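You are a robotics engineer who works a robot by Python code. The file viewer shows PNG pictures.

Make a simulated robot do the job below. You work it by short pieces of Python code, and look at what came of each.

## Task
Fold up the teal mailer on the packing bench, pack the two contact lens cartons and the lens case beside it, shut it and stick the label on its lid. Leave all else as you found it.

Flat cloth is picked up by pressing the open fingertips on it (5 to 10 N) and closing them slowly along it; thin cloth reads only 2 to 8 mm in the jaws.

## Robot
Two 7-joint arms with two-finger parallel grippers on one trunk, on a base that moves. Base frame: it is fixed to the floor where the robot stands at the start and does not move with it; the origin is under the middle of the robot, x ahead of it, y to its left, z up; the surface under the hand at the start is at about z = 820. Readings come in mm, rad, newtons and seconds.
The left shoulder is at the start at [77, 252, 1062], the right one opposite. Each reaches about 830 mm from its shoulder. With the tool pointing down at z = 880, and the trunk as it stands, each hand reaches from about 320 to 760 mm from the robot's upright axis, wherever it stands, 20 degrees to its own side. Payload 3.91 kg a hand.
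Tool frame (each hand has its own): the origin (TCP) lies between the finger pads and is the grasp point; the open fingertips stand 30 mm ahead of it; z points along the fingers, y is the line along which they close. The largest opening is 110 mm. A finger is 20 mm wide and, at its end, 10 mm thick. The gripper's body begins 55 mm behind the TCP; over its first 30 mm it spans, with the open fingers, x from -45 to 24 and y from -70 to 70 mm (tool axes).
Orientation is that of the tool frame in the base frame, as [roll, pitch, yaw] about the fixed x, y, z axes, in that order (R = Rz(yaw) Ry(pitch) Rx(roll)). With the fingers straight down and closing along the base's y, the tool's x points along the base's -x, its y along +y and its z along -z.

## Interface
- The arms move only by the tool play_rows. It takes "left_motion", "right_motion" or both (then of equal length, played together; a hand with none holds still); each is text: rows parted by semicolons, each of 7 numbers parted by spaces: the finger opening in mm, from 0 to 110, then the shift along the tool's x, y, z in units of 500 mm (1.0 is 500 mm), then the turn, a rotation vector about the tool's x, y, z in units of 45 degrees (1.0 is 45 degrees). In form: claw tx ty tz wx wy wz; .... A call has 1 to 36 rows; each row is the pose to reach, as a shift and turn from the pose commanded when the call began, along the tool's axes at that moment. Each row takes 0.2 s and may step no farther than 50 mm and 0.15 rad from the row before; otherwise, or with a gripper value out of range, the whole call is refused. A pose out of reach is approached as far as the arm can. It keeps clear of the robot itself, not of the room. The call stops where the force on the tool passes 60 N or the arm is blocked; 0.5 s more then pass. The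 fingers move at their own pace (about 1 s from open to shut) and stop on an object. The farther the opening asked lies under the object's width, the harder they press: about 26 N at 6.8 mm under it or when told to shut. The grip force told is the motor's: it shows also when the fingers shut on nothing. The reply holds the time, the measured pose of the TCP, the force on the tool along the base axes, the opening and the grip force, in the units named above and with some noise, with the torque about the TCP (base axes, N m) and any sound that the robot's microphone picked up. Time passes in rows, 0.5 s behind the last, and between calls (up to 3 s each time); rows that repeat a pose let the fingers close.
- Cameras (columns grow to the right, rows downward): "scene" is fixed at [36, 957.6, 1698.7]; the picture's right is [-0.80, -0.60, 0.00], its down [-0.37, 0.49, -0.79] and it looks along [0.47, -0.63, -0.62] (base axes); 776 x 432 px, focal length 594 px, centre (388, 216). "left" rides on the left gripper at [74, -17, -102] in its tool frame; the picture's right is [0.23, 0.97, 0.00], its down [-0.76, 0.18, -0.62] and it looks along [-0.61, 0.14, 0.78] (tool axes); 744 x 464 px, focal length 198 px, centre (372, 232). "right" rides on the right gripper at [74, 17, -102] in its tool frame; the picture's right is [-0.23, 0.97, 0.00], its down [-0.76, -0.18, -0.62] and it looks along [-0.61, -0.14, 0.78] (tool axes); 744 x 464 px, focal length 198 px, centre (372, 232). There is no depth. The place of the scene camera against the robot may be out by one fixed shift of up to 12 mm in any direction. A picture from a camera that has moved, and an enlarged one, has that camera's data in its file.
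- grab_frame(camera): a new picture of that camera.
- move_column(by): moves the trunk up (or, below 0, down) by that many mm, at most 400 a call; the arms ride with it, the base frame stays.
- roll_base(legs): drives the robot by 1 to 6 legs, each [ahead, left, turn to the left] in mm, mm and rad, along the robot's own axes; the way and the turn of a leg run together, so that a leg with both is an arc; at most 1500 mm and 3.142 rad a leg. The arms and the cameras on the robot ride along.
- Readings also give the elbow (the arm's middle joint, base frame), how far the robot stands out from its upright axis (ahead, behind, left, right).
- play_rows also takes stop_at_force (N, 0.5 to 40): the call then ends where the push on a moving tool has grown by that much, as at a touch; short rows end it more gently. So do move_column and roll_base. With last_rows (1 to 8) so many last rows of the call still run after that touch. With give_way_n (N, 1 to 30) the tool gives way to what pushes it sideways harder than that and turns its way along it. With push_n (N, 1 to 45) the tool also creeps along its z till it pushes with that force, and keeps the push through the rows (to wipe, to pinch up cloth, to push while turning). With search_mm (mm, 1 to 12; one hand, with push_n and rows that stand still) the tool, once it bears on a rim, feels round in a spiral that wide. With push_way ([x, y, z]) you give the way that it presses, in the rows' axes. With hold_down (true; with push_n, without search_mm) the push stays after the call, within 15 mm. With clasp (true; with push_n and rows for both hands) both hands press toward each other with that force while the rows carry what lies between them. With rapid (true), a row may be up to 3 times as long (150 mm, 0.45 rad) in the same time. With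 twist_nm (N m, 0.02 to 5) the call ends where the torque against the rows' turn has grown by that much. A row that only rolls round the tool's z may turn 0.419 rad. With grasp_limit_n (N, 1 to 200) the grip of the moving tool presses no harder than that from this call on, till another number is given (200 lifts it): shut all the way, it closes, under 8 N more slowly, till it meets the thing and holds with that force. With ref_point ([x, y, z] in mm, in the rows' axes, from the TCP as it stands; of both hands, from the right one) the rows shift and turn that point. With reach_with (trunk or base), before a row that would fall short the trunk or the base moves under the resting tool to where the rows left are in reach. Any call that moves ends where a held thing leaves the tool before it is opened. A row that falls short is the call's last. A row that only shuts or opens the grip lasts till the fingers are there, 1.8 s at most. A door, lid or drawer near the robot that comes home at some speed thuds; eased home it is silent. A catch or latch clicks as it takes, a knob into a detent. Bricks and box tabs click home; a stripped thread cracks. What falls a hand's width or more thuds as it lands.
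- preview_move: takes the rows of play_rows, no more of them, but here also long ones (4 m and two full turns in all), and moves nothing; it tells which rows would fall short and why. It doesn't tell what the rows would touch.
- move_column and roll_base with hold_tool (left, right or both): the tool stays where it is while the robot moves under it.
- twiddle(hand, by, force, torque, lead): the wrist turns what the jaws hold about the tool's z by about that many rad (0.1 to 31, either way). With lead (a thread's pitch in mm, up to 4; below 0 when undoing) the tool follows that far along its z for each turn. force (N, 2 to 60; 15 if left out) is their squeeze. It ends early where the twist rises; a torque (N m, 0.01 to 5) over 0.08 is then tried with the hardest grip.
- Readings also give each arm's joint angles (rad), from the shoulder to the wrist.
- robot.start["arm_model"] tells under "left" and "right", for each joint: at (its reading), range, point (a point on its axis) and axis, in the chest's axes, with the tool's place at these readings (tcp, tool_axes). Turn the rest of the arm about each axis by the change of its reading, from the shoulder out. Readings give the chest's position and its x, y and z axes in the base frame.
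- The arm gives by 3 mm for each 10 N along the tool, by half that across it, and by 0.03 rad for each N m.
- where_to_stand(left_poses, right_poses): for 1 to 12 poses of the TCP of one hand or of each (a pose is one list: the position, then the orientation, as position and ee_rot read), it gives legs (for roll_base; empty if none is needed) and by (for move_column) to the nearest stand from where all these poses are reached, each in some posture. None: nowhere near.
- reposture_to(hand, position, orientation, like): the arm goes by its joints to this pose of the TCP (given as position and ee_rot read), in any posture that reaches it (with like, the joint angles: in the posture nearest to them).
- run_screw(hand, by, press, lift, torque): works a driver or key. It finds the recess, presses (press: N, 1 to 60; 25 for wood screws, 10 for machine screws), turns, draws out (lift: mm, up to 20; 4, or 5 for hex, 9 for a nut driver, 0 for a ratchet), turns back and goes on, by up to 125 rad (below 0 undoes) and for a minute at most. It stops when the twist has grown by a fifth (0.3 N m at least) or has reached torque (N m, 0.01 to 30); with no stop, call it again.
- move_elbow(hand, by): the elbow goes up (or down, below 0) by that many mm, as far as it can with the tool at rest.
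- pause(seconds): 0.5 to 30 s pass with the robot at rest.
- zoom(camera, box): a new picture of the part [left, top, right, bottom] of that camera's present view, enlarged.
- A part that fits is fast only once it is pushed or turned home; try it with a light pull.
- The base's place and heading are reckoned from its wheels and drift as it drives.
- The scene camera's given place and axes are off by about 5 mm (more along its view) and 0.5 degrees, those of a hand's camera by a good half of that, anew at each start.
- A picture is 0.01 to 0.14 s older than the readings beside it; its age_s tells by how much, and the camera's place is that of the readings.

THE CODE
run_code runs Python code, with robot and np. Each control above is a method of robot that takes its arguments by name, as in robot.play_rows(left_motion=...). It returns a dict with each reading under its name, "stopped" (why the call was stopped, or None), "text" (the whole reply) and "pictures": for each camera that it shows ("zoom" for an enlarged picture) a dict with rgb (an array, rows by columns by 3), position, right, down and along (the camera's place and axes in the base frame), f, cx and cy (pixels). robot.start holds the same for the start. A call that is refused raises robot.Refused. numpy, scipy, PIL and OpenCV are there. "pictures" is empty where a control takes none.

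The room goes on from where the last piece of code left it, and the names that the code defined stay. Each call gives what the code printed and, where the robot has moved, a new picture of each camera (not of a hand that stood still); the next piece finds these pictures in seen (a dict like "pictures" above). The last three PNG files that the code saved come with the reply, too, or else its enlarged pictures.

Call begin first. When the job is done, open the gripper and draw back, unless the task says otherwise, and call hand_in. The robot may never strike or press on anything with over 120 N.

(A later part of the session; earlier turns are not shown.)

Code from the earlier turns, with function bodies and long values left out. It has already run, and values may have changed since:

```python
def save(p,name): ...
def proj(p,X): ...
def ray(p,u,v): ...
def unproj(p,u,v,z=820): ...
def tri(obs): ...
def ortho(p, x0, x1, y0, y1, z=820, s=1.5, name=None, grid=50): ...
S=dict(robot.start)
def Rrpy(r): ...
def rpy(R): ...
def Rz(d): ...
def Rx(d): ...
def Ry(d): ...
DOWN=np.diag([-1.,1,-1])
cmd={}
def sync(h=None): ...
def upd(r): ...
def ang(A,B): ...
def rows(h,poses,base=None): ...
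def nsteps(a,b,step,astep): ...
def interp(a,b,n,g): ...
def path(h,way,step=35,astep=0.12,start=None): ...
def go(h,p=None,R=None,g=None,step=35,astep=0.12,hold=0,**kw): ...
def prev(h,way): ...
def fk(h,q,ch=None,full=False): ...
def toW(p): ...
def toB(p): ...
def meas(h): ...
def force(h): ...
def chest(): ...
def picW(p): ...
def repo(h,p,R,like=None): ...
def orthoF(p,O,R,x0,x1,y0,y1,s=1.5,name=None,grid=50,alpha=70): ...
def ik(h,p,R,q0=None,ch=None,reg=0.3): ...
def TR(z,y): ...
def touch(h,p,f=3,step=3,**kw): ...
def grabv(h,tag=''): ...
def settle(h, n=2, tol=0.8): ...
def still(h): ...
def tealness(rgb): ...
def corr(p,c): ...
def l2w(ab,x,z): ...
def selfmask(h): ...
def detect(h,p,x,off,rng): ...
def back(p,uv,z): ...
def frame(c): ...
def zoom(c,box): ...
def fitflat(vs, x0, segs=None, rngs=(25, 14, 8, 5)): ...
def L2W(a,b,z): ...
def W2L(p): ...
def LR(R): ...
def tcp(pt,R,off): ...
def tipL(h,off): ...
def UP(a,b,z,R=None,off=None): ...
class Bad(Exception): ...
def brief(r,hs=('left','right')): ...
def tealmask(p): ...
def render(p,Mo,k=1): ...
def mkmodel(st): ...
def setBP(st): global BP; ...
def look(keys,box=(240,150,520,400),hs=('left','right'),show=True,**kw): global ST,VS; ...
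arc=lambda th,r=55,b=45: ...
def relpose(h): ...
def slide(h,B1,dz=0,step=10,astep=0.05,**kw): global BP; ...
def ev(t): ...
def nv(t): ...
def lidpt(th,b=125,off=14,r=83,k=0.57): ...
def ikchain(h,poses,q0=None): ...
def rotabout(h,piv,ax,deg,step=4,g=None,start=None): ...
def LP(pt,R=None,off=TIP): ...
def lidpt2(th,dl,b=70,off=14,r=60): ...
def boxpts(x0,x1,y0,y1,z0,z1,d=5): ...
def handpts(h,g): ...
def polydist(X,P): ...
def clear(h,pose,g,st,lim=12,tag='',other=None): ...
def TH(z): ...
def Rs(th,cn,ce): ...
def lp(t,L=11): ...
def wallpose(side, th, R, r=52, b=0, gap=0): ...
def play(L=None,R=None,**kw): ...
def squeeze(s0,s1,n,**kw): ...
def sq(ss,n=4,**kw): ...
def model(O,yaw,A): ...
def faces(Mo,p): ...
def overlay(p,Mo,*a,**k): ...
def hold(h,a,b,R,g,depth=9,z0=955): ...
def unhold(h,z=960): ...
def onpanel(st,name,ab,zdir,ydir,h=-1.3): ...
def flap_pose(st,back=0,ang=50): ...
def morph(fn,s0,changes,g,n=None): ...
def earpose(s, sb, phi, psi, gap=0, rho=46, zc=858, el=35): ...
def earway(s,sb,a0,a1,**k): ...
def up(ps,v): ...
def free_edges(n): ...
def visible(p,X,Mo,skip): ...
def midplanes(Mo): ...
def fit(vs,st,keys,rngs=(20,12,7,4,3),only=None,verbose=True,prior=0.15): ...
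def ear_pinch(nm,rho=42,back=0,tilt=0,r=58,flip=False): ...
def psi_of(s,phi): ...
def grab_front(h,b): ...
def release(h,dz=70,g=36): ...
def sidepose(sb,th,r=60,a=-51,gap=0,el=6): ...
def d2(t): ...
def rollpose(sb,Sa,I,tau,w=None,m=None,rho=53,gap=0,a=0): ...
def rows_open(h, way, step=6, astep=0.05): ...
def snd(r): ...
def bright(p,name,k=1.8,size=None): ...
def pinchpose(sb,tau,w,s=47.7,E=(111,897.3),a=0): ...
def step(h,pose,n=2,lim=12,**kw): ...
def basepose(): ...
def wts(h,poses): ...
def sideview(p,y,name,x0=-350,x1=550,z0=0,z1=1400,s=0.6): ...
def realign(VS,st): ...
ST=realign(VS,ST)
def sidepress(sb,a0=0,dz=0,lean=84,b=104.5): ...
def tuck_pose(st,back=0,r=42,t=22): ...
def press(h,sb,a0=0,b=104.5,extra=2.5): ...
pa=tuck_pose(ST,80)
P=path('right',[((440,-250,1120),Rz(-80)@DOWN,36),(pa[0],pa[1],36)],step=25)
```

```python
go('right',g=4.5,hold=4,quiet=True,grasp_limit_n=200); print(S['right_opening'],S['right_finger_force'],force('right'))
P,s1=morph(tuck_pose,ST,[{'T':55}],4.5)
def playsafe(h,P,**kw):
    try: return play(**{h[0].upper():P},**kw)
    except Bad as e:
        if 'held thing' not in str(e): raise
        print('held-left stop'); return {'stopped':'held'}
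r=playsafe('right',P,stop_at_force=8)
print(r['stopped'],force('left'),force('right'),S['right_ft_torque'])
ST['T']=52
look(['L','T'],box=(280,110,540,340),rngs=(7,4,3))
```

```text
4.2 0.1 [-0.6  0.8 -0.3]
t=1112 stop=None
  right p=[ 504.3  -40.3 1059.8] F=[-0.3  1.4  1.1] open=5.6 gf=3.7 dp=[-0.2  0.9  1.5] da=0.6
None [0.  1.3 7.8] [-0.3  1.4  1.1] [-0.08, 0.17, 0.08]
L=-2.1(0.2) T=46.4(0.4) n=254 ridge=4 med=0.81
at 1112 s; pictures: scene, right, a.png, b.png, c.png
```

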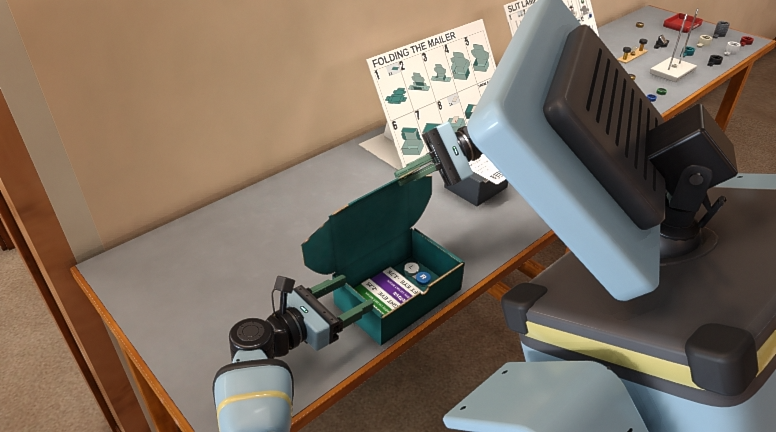

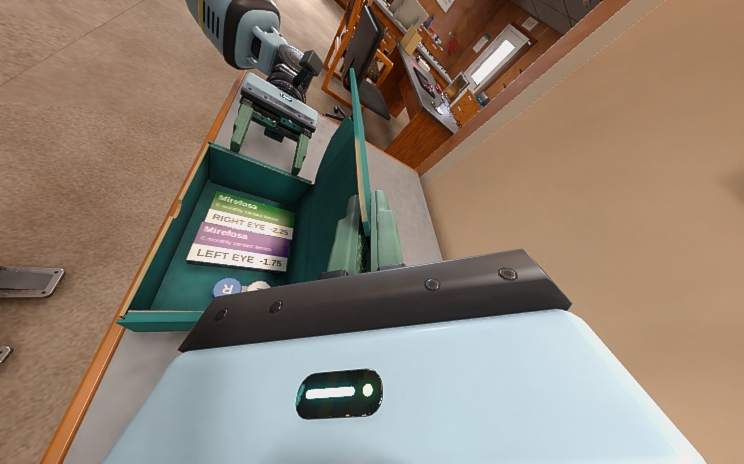

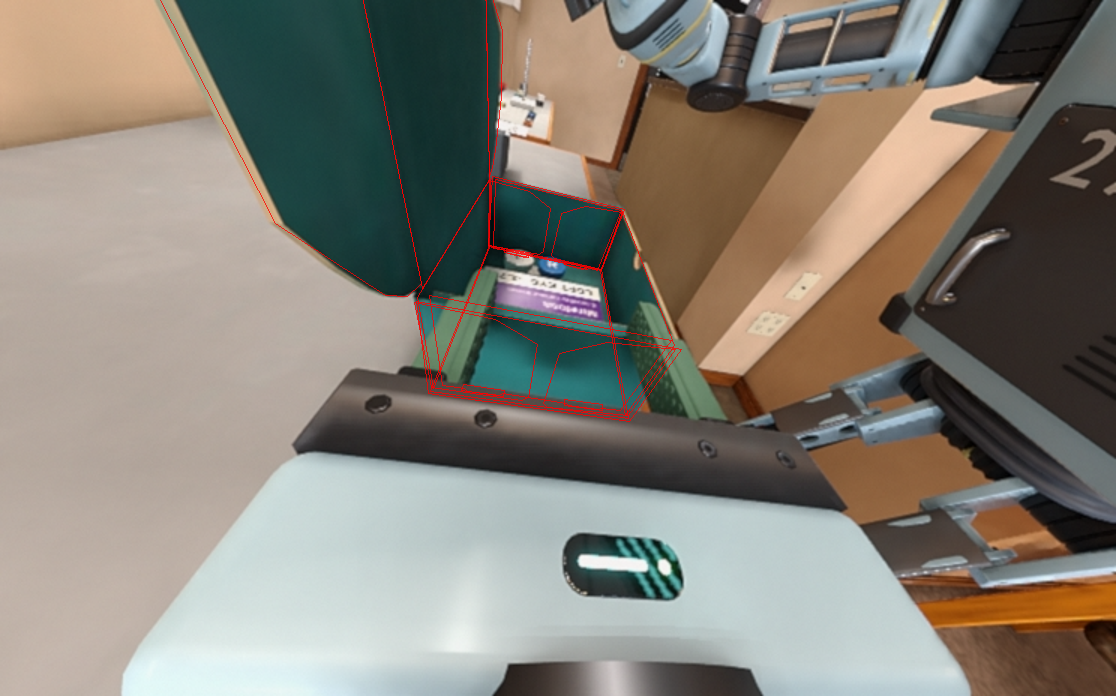

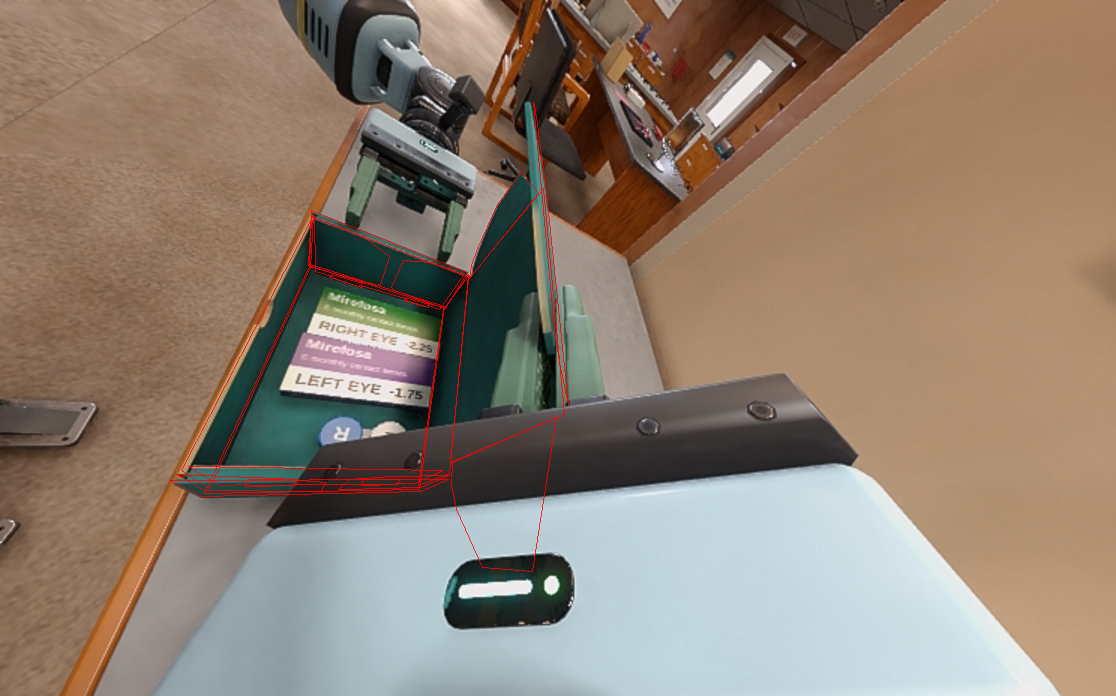

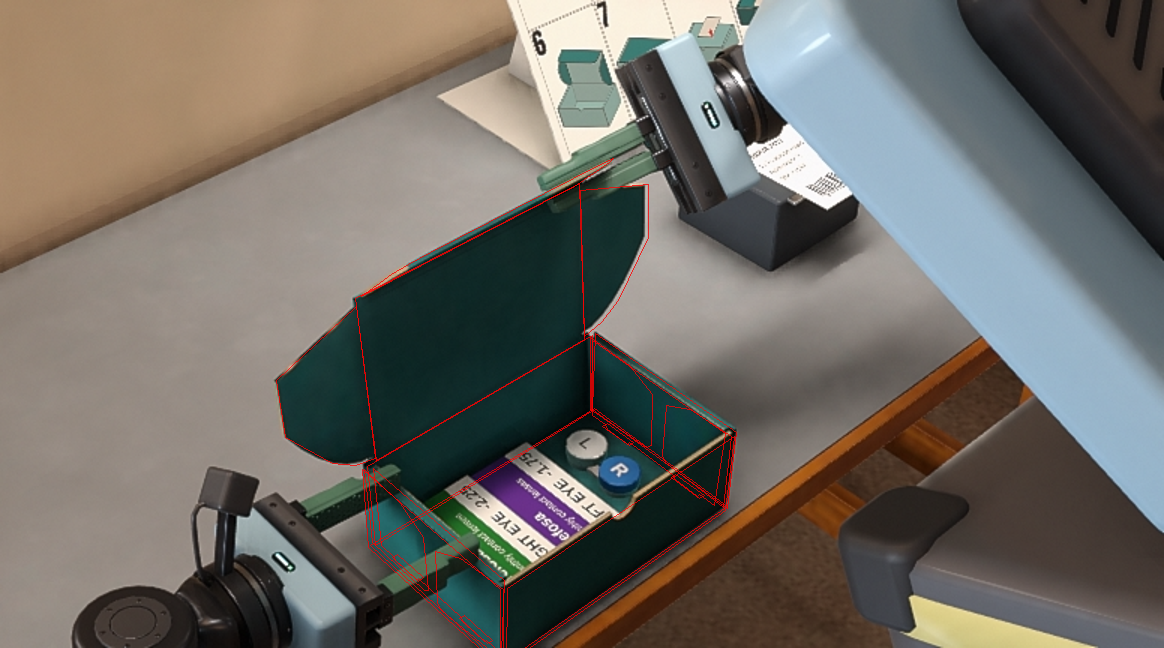

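```python
P,s2=morph(tuck_pose,s1,[{'T':106}],4.5)
r=playsafe('right',P,stop_at_force=8)
print(r['stopped'],force('left'),force('right'),S['right_ft_torque'])
ST['T']=97
look(['x','y','yaw','L','T'],box=(280,110,540,340),rngs=(7,4,3))
```

```text
t=1116 stop=stopped in row 13 (right hand): the held thing left the tool; the commanded pose is now the measured one
  right p=[ 495.4  -40.3 1026.2] F=[-0.1  1.   2.6] open=4.6 gf=0.9 dp=[0. 0. 0.] da=0.0
held-left stop
held [0.  0.3 1.3] [-0.1  1.   2.6] [0.01, 0.04, 0.02]
x=449.4(0.2) y=34.7(0.2) yaw=1.6(0.1) L=-2.3(0.2) T=102.9(0.4) n=347 ridge=20 med=0.70
at 1116 s; pictures: scene, right, a.png, b.png, c.png
```

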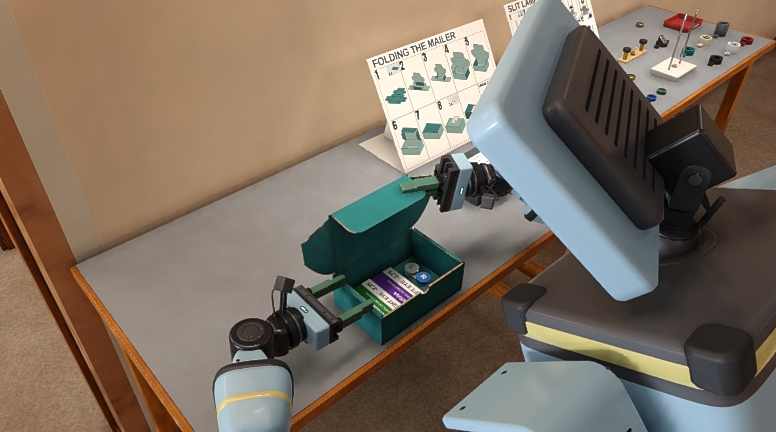

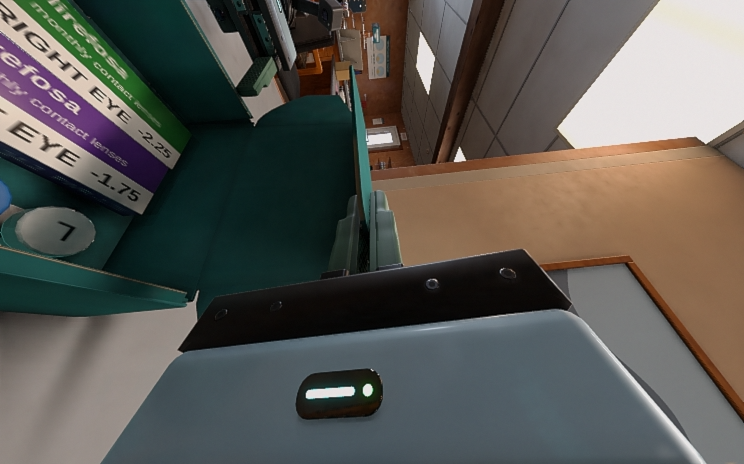

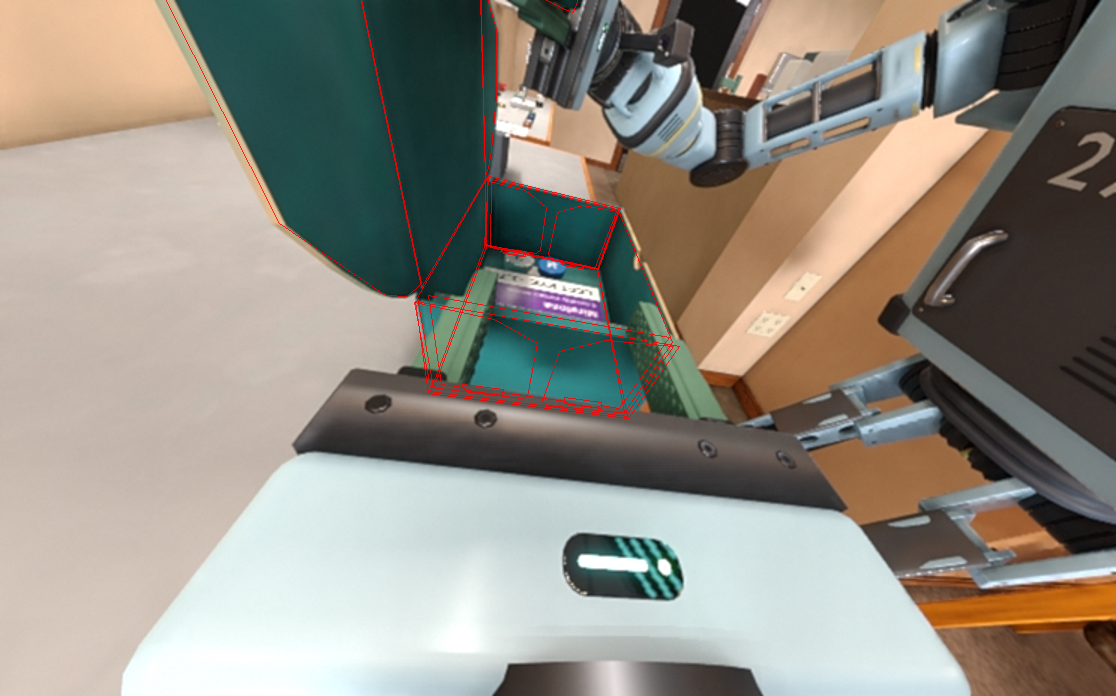

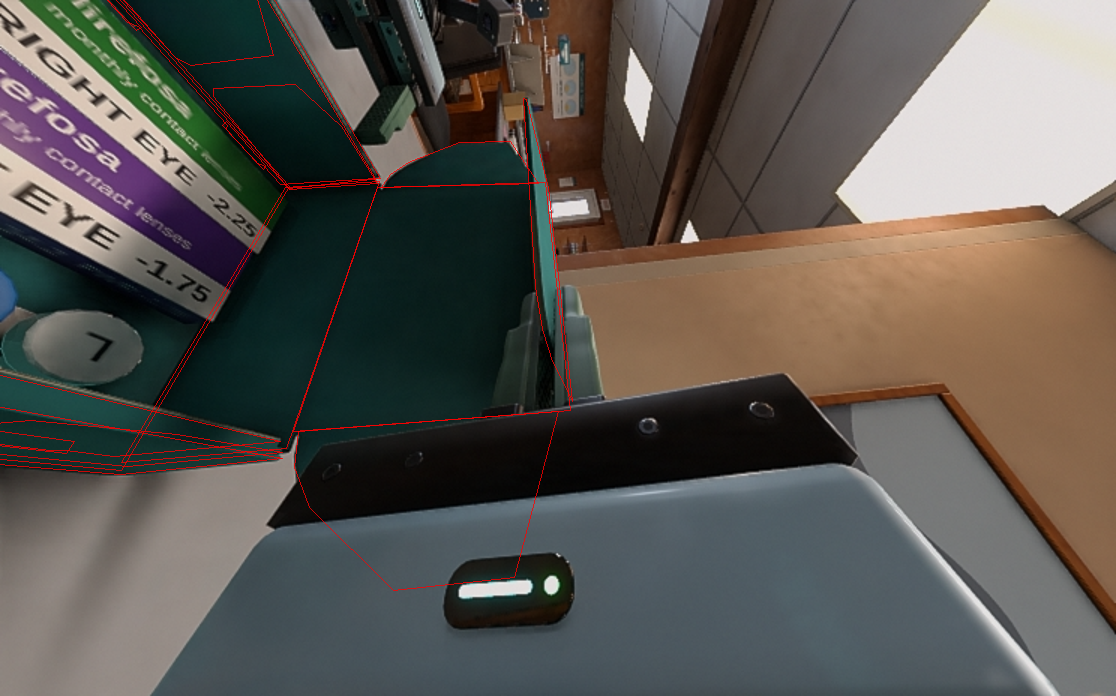

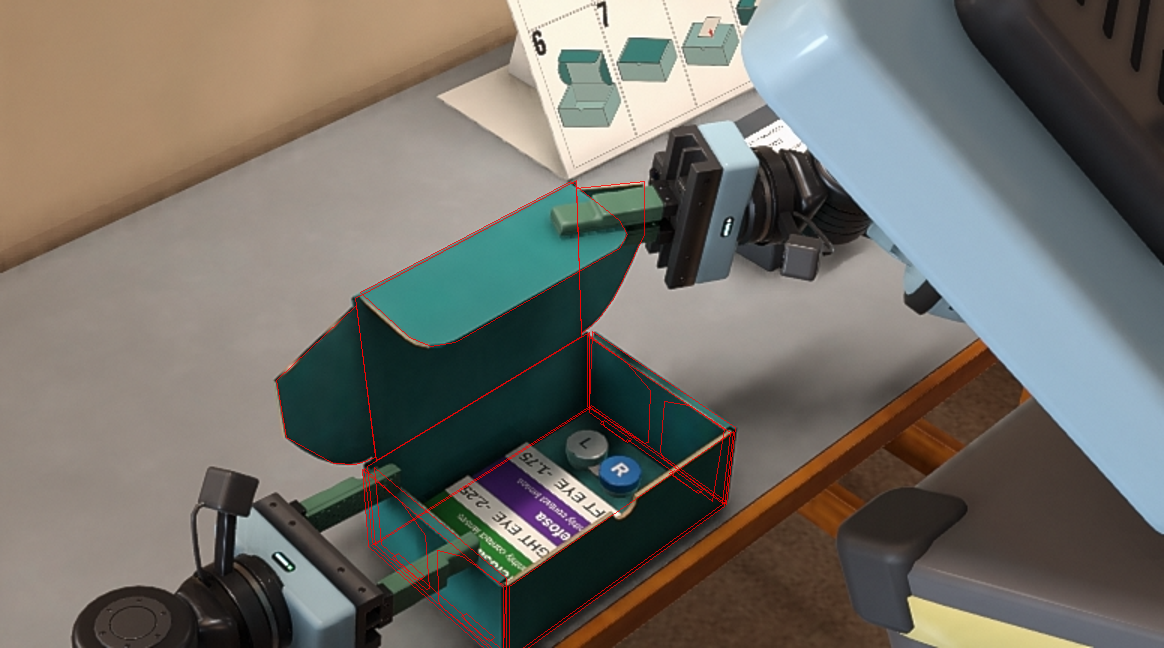

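```python
go('left',cmd['left'][0]+[0,0,-4],step=2,hold=2,quiet=True); print(force('left'))
s3={**ST,'T':103}
P,s3=morph(tuck_pose,s3,[{'T':72}],14)
r=playsafe('right',P,stop_at_force=6)
go('right',g=30,hold=2,quiet=True)
go('right',*tuck_pose(s3,70),step=12,quiet=True)
ST['T']=68
look(['x','y','yaw','L','T'],box=(280,110,540,340),rngs=(10,7,4,3)); print(force('left'))
```

```text
[0.3 0.4 8.9]
t=1119 stop=None
  right p=[ 496.3  -43.  1047.5] F=[-0.4  0.8  0.7] open=14.4 gf=0.1 dp=[-0.4 -1.   0.3] da=0.3
x=452.3(0.1) y=35.4(0.2) yaw=1.4(0.1) L=-0.1(0.2) T=69.8(0.4) n=474 ridge=29 med=0.96
[1.  2.  8.6]
at 1122 s; pictures: scene, right, a.png, b.png, c.png
```

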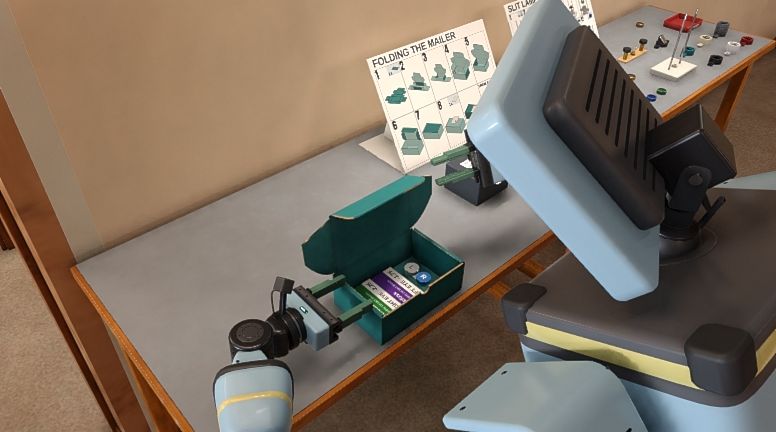

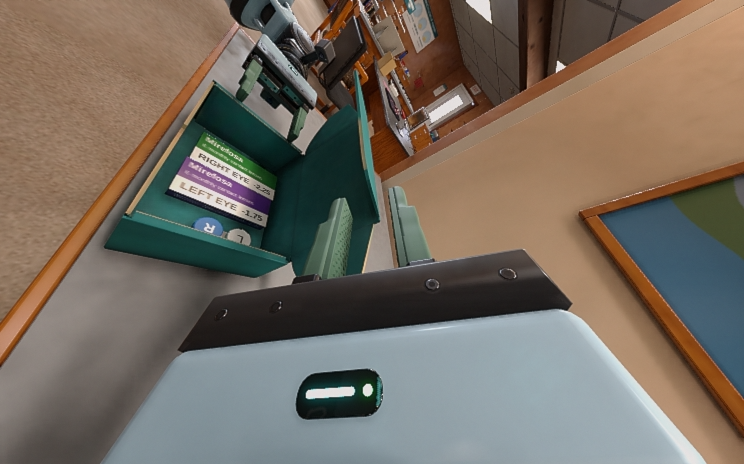

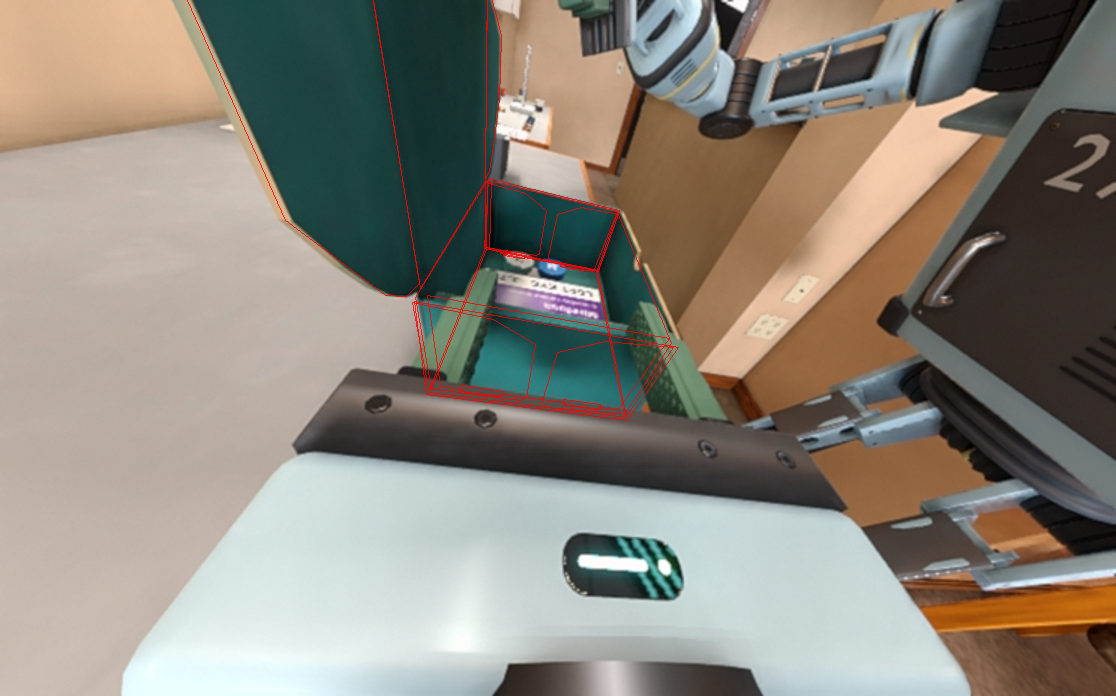

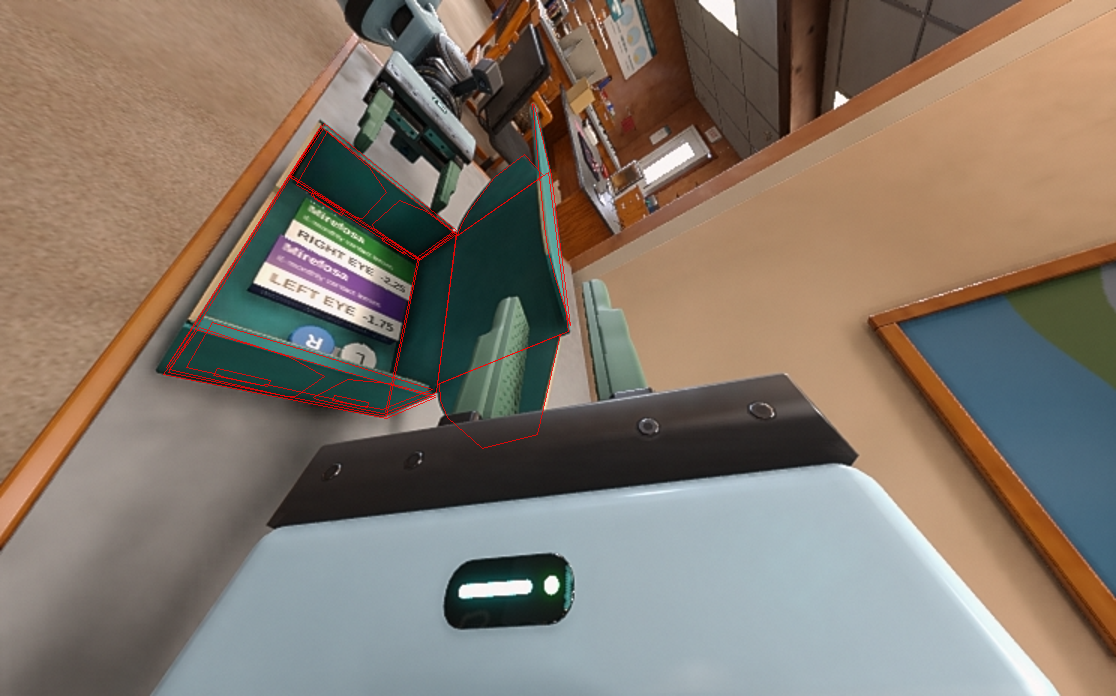

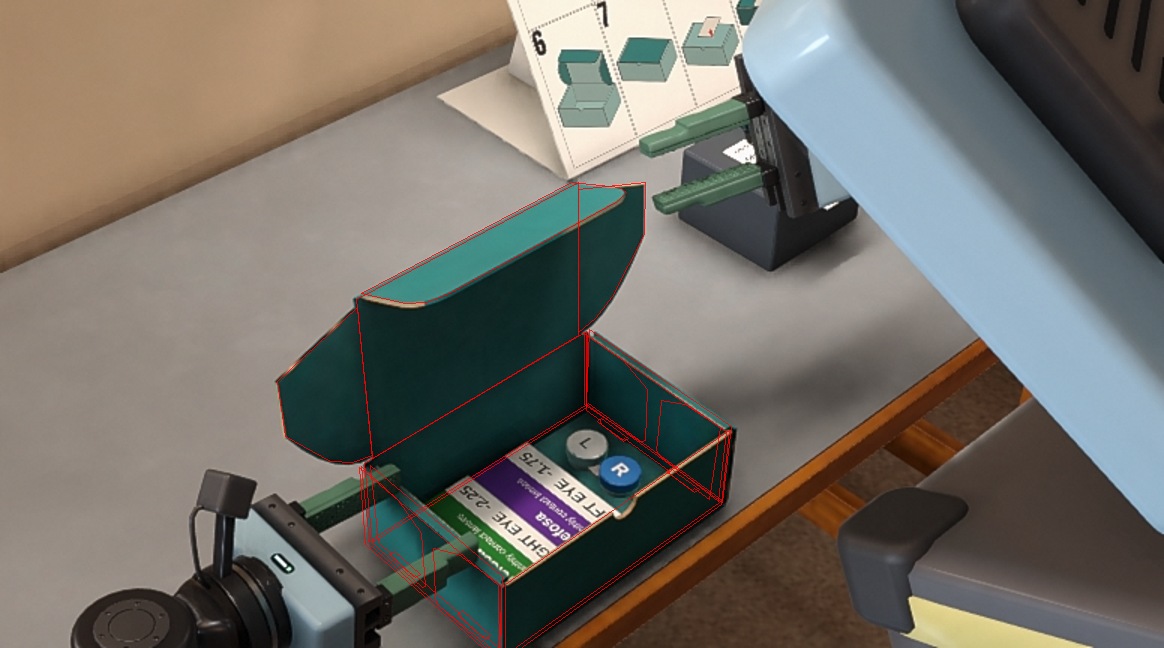

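```python
ST.update(x=450,y=35.2,yaw=1.4,L=-1.5); setBP(ST)
def lf_pose(st,sb,back=0,t=25):
    z=np.array([-np.sin(np.radians(t)),-sb*np.cos(np.radians(t)),0])
    return onpanel(st,'LFl' if sb>0 else 'LFr',np.array([229,sb*149])-z[:2]*back,z,(0,0,sb))
for t in (25,40):
    print(t,np.round(lf_pose(ST,-1,t=t)[1],2).tolist())
    ikchain('right',[lf_pose(ST,-1,60,t)]+[lf_pose({**ST,'LFr':T},-1,0,t) for T in (0,30,60,90,110,128)],S['right_joint angles'])
    for T in (0,30,60,90,110,128): clear('right',lf_pose({**ST,'LFr':T},-1,0,t),5,{**ST,'LFr':T},lim=15,tag=str(T),other=(*meas('left'),70))
```

```text
25 [[0.06, 1.0, -0.03], [0.42, -0.0, 0.91], [0.9, -0.07, -0.42]]
[1.68, 0.68, -1.05, 1.02, 2.29, -1.4, 1.85] err 0.0 elbow [ 235.2 -393.5 1065.7] wrist [ 538.1 -338.3 1086.8]
[1.65, 0.59, -1.07, 1.04, 2.26, -1.32, 1.85] err 0.0 elbow [ 245.6 -369.4 1051.2] wrist [ 542.1 -283.9 1061. ]
[1.57, 0.88, -1.16, 1.69, 1.82, -0.64, 2.61] err 0.0 elbow [ 185.8 -445.6 1052.8] wrist [ 429.5 -256.7 1068.7]
[2.57, 0.6, -2.57, 2.02, 2.86, 0.52, 2.41] err 14.1 elbow [ 225.6 -381.  1270.5] wrist [ 349.1 -188.2 1063.5]
[2.44, 0.5, -2.57, 2.1, 2.86, 1.06, 2.55] err 91.0 elbow [ 254.  -351.9 1241.8] wrist [ 308.4 -154.7 1010.6]
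[1.26, 0.17, -0.92, 1.88, 2.86, 1.85, 1.05] err 0.0 elbow [ 219.6 -238.6  928.1] wrist [ 324.2   11.6 1075.5]
[1.3, -0.03, -0.91, 1.61, 2.64, 2.01, 1.14] err 0.0 elbow [ 227.  -172.   938.7] wrist [ 356.6   73.8 1073.2]
0 tip-LFr 1; finger-LFr 1
30 tip-LFr 1; finger-LFr 1
60 tip-LFr 1; finger-LFr 1
90 tip-LFr 1; finger-LFr 1
110 tip-L 14; tip-LFr 1; finger-LFr 1
128 tip-L 8; tip-LFr 1; finger-LFr 1; body-T 6
40 [[0.05, 1.0, -0.04], [0.64, -0.0, 0.76], [0.76, -0.07, -0.64]]
[1.81, 0.65, -1.15, 1.06, 2.11, -1.45, 1.99] err 0.0 elbow [ 247.7 -385.9 1098.6] wrist [ 541.9 -303.2 1141.6]
[1.76, 0.58, -1.18, 1.07, 2.08, -1.36, 1.98] err 0.0 elbow [ 256.  -365.  1079.3] wrist [ 544.3 -257.2 1102.7]
[1.75, 0.83, -1.28, 1.64, 1.71, -0.88, 2.79] err 0.0 elbow [ 210.1 -432.1 1085.8] wrist [ 445.  -233.3 1109.5]
[2.64, 0.55, -2.57, 1.8, 2.4, -0.08, 3.0] err 45.3 elbow [ 223.5 -364.6 1293.9] wrist [ 411.3 -197.7 1114.7]
[2.51, 0.54, -2.57, 2.0, 2.86, 0.6, 2.71] err 116.7 elbow [ 240.5 -363.6 1261.1] wrist [ 348.3 -173.3 1043.2]
[2.44, 0.51, -2.57, 2.04, 2.86, 0.86, 2.83] err 167.3 elbow [ 252.8 -353.1 1243.4] wrist [ 328.6 -160.6 1014.2]
[2.39, 0.48, -2.57, 2.03, 2.86, 1.0, 2.96] err 214.7 elbow [ 261.4 -344.3 1229.6] wrist [ 322.8 -153.5  994.8]
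0 tip-LFr 1; finger-LFr 1
30 tip-LFr 1; finger-LFr 1
60 tip-LFr 1; finger-LFr 1
90 tip-LFr 1; finger-LFr 1
110 tip-LFr 1; finger-LFr 1; body-T 4
128 tip-L 9; tip-LFr 1; finger-LFr 1; body-T 0
at 1122 s; pictures: none, as the robot has not moved
```

```python
def lf_pose(st,sb,back=0,t=20,u=235,r=152):
    z=np.array([-np.sin(np.radians(t)),-sb*np.cos(np.radians(t)),0])
    return onpanel(st,'LFl' if sb>0 else 'LFr',np.array([u,sb*r])-z[:2]*back,z,(0,0,-sb))
q0=list(S['right_joint angles']); q0=[1.68,0.68,-1.05,1.02,2.29,-1.4,-1.3]
for t in (15,22):
    print(t,np.round(lf_pose(ST,-1,t=t)[1],2).tolist())
    ikchain('right',[lf_pose(ST,-1,60,t)]+[lf_pose({**ST,'LFr':T},-1,0,t) for T in (0,20,40,50,60,70,80,90,100,110,120,128)],q0)
    for T in (0,30,60,90,110,128): clear('right',lf_pose({**ST,'LFr':T},-1,0,t),5,{**ST,'LFr':T},lim=18,tag=str(T),other=(*meas('left'),70))
```

```text
15 [[-0.07, -1.0, -0.02], [-0.26, 0.0, 0.97], [-0.96, 0.07, -0.26]]
[1.59, 0.67, -0.97, 0.97, 2.41, -1.41, -1.39] err 0.0 elbow [ 229.3 -392.1 1045.5] wrist [ 535.8 -356.2 1052.1]
[1.58, 0.58, -1.0, 1.0, 2.38, -1.32, -1.38] err 0.0 elbow [ 240.1 -368.  1034.1] wrist [ 540.8 -298.2 1036. ]
[1.42, 0.8, -0.95, 1.51, 2.18, -0.8, -1.03] err 0.0 elbow [ 186.1 -427.9 1016.9] wrist [ 459.  -286.  1041.6]
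[1.24, 0.85, -0.83, 1.86, 1.36, -0.54, -0.18] err 0.0 elbow [ 153.7 -441.8  992.2] wrist [ 386.4 -246.4 1046.5]
[1.09, 0.74, -0.66, 1.98, 0.86, -0.69, 0.21] err 0.0 elbow [ 143.2 -419.3  952.6] wrist [ 356.3 -217.8 1048.6]
[1.01, 0.62, -0.59, 2.07, 0.51, -0.88, 0.42] err 0.0 elbow [ 139.  -386.9  919.3] wrist [ 331.7 -184.3 1050.2]
[0.97, 0.49, -0.59, 2.13, 0.22, -1.07, 0.56] err 0.0 elbow [ 140.2 -349.6  895.4] wrist [ 313.2 -147.1 1051.4]
[0.96, 0.37, -0.62, 2.13, -0.04, -1.24, 0.65] err 0.0 elbow [ 144.7 -310.1  880.2] wrist [ 301.4 -107.2 1052.1]
[0.97, 0.25, -0.68, 2.1, -0.27, -1.39, 0.72] err 0.0 elbow [ 151.5 -271.   873.1] wrist [ 296.7  -65.9 1052.4]
[1.0, 0.14, -0.73, 2.02, -0.48, -1.52, 0.79] err 0.0 elbow [ 160.1 -234.   873.3] wrist [ 299.3  -24.4 1052.2]
[1.04, 0.04, -0.78, 1.9, -0.65, -1.64, 0.86] err 0.0 elbow [ 169.9 -199.6  879.8] wrist [ 308.9   16.  1051.4]
[1.09, -0.05, -0.8, 1.75, -0.79, -1.75, 0.93] err 0.0 elbow [ 180.6 -167.5  891.7] wrist [ 325.5   54.1 1050.2]
[1.14, -0.13, -0.81, 1.61, -0.87, -1.82, 1.0] err 0.0 elbow [ 189.3 -143.1  904.8] wrist [ 343.3   82.2 1048.9]
0 tip-LFr 1; finger-LFr 1
30 tip-LFr 1; finger-LFr 1
60 tip-LFr 1; finger-LFr 1
90 tip-LFr 1; finger-LFr 1
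110 tip-L 17; tip-LFr 1; finger-LFr 1
128 tip-L 10; tip-LFr 1; finger-LFr 1; body-T 6
22 [[-0.06, -1.0, -0.03], [-0.38, 0.0, 0.93], [-0.92, 0.07, -0.38]]
[1.66, 0.68, -1.03, 1.0, 2.33, -1.41, -1.32] err 0.0 elbow [ 233.4 -394.4 1062. ] wrist [ 537.8 -346.5 1080.9]
[1.63, 0.59, -1.05, 1.03, 2.3, -1.32, -1.31] err 0.0 elbow [ 244.  -370.5 1048.4] wrist [ 542.1 -290.8 1058. ]
[1.5, 0.8, -1.01, 1.51, 2.07, -0.85, -0.89] err 0.0 elbow [ 194.5 -428.3 1033.3] wrist [ 462.9 -278.9 1063.4]
[1.36, 0.87, -0.93, 1.85, 1.34, -0.64, -0.09] err 0.0 elbow [ 167.2 -445.  1016.2] wrist [ 392.5 -240.6 1068.2]
[1.26, 0.81, -0.83, 1.97, 0.91, -0.76, 0.3] err 0.0 elbow [ 162.4 -433.2  990.5] wrist [ 363.3 -212.8 1070.1]
[1.2, 0.72, -0.78, 2.06, 0.59, -0.95, 0.56] err 0.0 elbow [ 164.6 -411.7  965.7] wrist [ 339.4 -180.5 1071.7]
[1.17, 0.62, -0.78, 2.11, 0.34, -1.15, 0.73] err 0.0 elbow [ 172.7 -383.3  946.3] wrist [ 321.5 -144.4 1072.9]
[1.18, 0.51, -0.81, 2.12, 0.14, -1.36, 0.84] err 0.0 elbow [ 184.3 -349.9  932.9] wrist [ 310.1 -105.7 1073.6]
[1.2, 0.4, -0.86, 2.08, -0.04, -1.54, 0.93] err 0.0 elbow [ 197.  -313.8  925.8] wrist [ 305.6  -65.7 1073.8]
[1.23, 0.29, -0.91, 2.01, -0.19, -1.71, 1.0] err 0.0 elbow [ 209.3 -277.3  924.8] wrist [ 308.   -25.5 1073.6]
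[1.26, 0.18, -0.95, 1.9, -0.32, -1.84, 1.06] err 0.0 elbow [ 220.2 -241.6  929.2] wrist [ 317.4   13.7 1072.9]
[1.3, 0.08, -0.98, 1.75, -0.42, -1.96, 1.13] err 0.0 elbow [ 229.2 -207.2  937.9] wrist [ 333.5   50.7 1071.7]
[1.3, -0.02, -0.94, 1.62, -0.54, -2.01, 1.14] err 0.0 elbow [ 228.1 -173.5  939.8] wrist [ 350.8   77.9 1070.5]
0 tip-LFr 1; finger-LFr 1
30 tip-LFr 1; finger-LFr 1
60 tip-LFr 1; finger-LFr 1
90 tip-LFr 1; finger-LFr 1
110 tip-L 17; tip-LFr 1; finger-LFr 1; body-T 12
128 tip-L 10; tip-LFr 1; finger-LFr 1; body-T 0
at 1122 s; pictures: none, as the robot has not moved
```

```python
def lfp(st,sb,back=0): return lf_pose(st,sb,back,t=14,u=230,r=155)
for T in (0,60,90,110,124): clear('right',lfp({**ST,'LFr':T},-1),5,{**ST,'LFr':T},lim=18,tag=str(T),other=(*meas('left'),70))
pa=lfp(ST,-1,62)
p1=(cmd['right'][0]+[-25,-75,10],cmd['right'][1],30)
P=path('right',[p1,(pa[0]+[-15,-10,40],pa[1],34),(pa[0],pa[1],34)],step=20)
for q in P[::2]: clear('right',q,34,ST,tag='p',lim=20)
play(R=P,quiet=True); settle('right')
look(['x','y','yaw','L','LFr'],box=(280,110,540,340),rngs=(7,4,3),show=False)
go('right',*lfp(ST,-1,20),step=12,quiet=True); settle('right')
go('right',*lfp(ST,-1,0),step=8,quiet=True); settle('right')
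look([],box=(280,110,540,340)); print(force('left'),force('right'),S['right_joint angles'])
```

```text
0 tip-LFr 1; finger-LFr 1
60 tip-LFr 1; finger-LFr 1
90 tip-LFr 1; finger-LFr 1
110 tip-LFr 1; finger-LFr 1
124 tip-L 14; tip-LFr 1; finger-LFr 1; body-T 15
p 
p 
p 
p 
p 
p 
p 
p 
p 
p 
p 
p 
x=449.7(0.2) y=35.0(0.2) yaw=1.2(0.1) L=-1.4(0.1) LFr=-0.8(0.4) n=461 ridge=18 med=0.80
[-0.2  1.5  8.3] [ 0.3  0.7 -0.7] [1.421, 0.447, -0.559, 0.977, 2.018, -1.501, -1.292]
at 1134 s; pictures: scene, right, a.png, b.png, c.png
```

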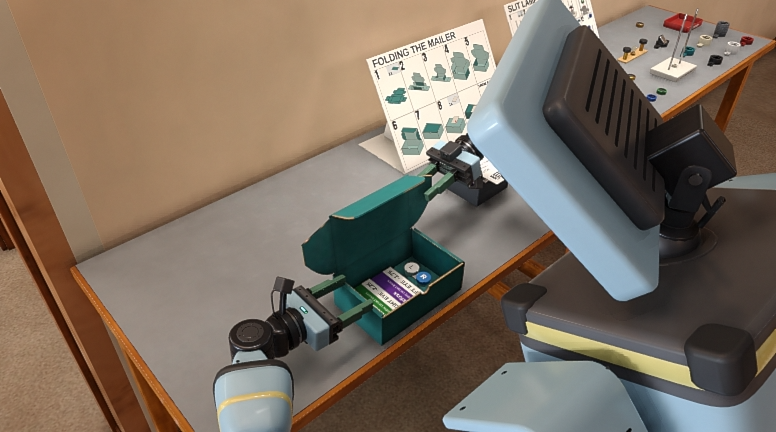

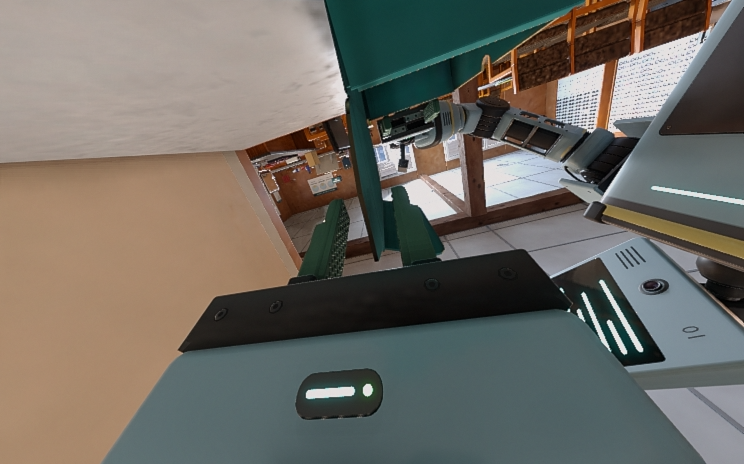

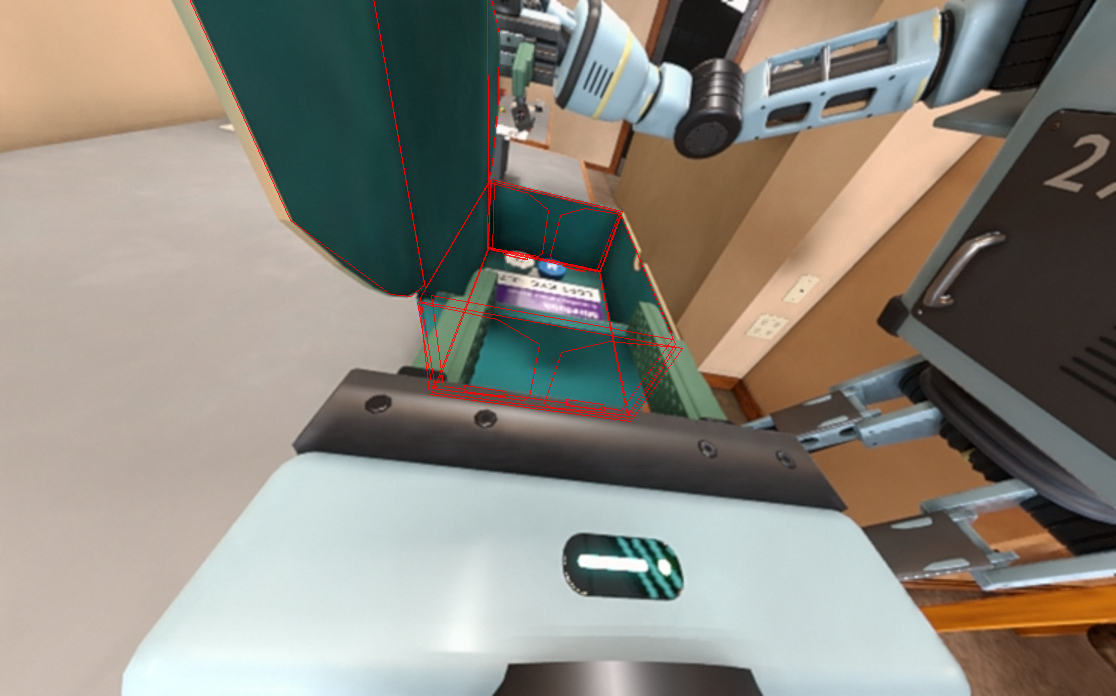

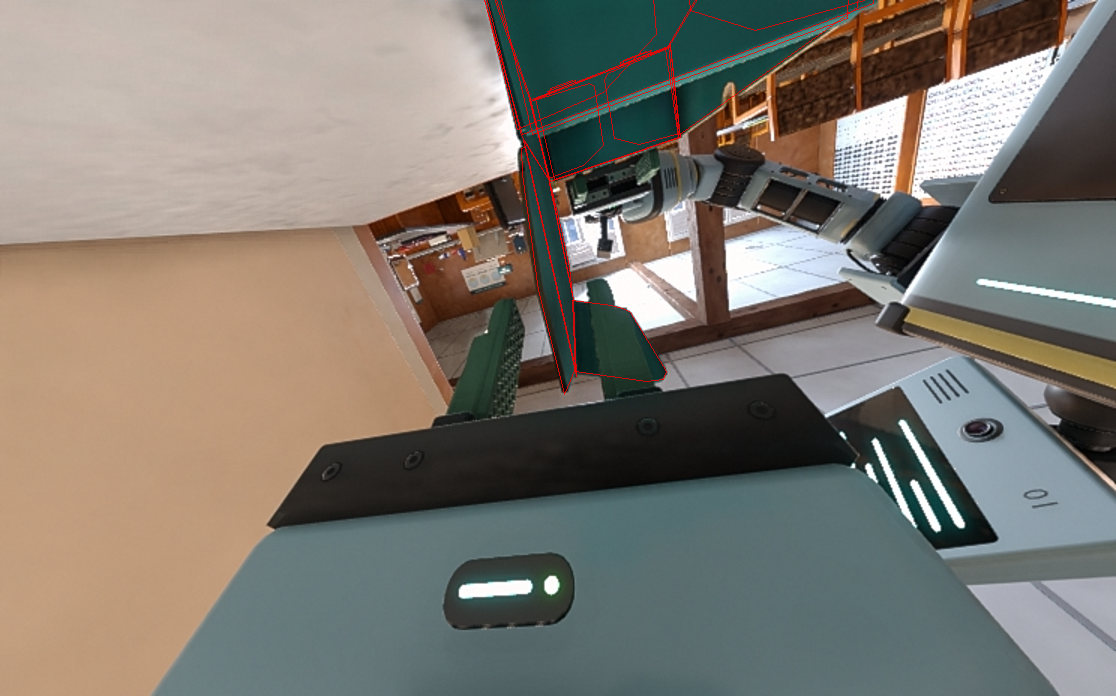

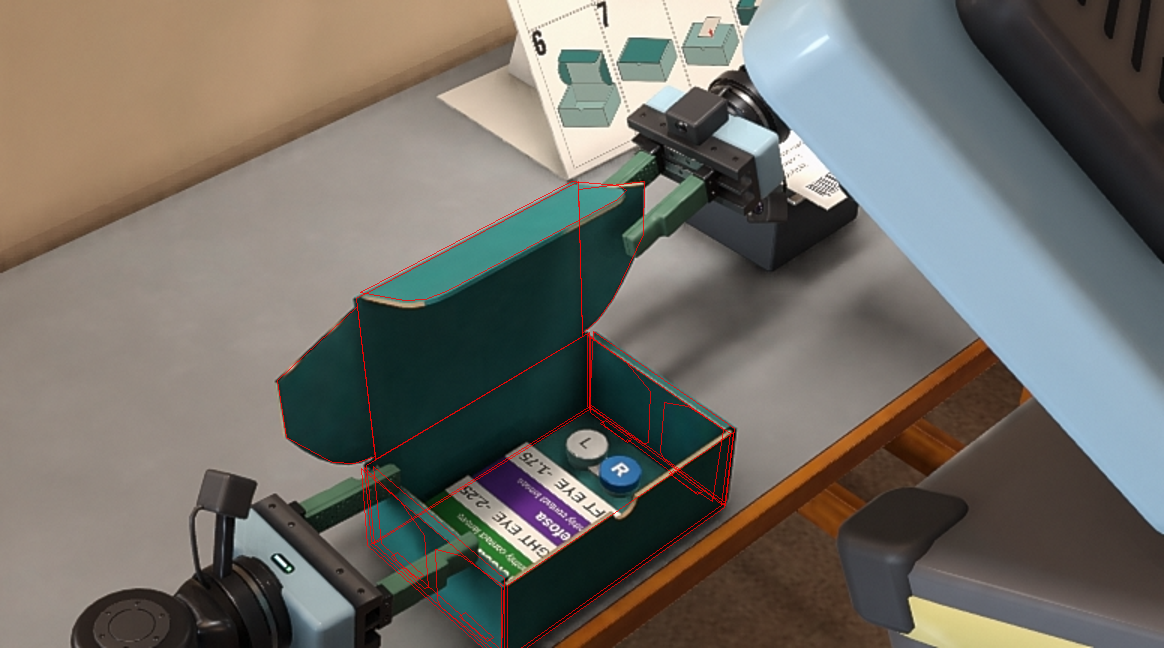

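```python
upd(robot.move_elbow(hand='right',by=45)); print(S['right_joint angles'],S['stopped']); 
cmd['right']=lfp(ST,-1,0); settle('right')
go('right',g=5,hold=4,quiet=True); print(S['right_opening'],S['right_finger_force'],force('right'),force('left'))
s0=dict(ST)
P,s1=morph(lambda s:lfp(s,-1),s0,[{'LFr':90}],5)
r=playsafe('right',P,stop_at_force=8)
print(r['stopped'],force('left'),force('right'),S['right_ft_torque'],S['right_joint angles'])
ST['LFr']=86
look(['L','LFr'],box=(280,110,540,340),rngs=(7,4,3))
```

```text
[1.581, 0.583, -1.031, 0.972, 2.423, -1.333, -1.424] None
4.9 0.1 [-0.1  1.  -0.3] [-0.7  1.8  9.6]
t=1144 stop=None
  right p=[471.3 -63.  985.7] F=[ 0.3 -0.5  0. ] open=5.1 gf=0.4 dp=[-1.  -1.2 -0.1] da=0.6
None [0.3 1.7 9.3] [ 0.3 -0.5  0. ] [0.02, 0.0, -0.01] [0.855, 0.14, -0.572, 2.112, -0.353, -1.312, 0.59]
L=-0.7(0.1) LFr=86.6(0.5) n=288 ridge=29 med=0.78
at 1144 s; pictures: scene, right, a.png, b.png, c.png
```

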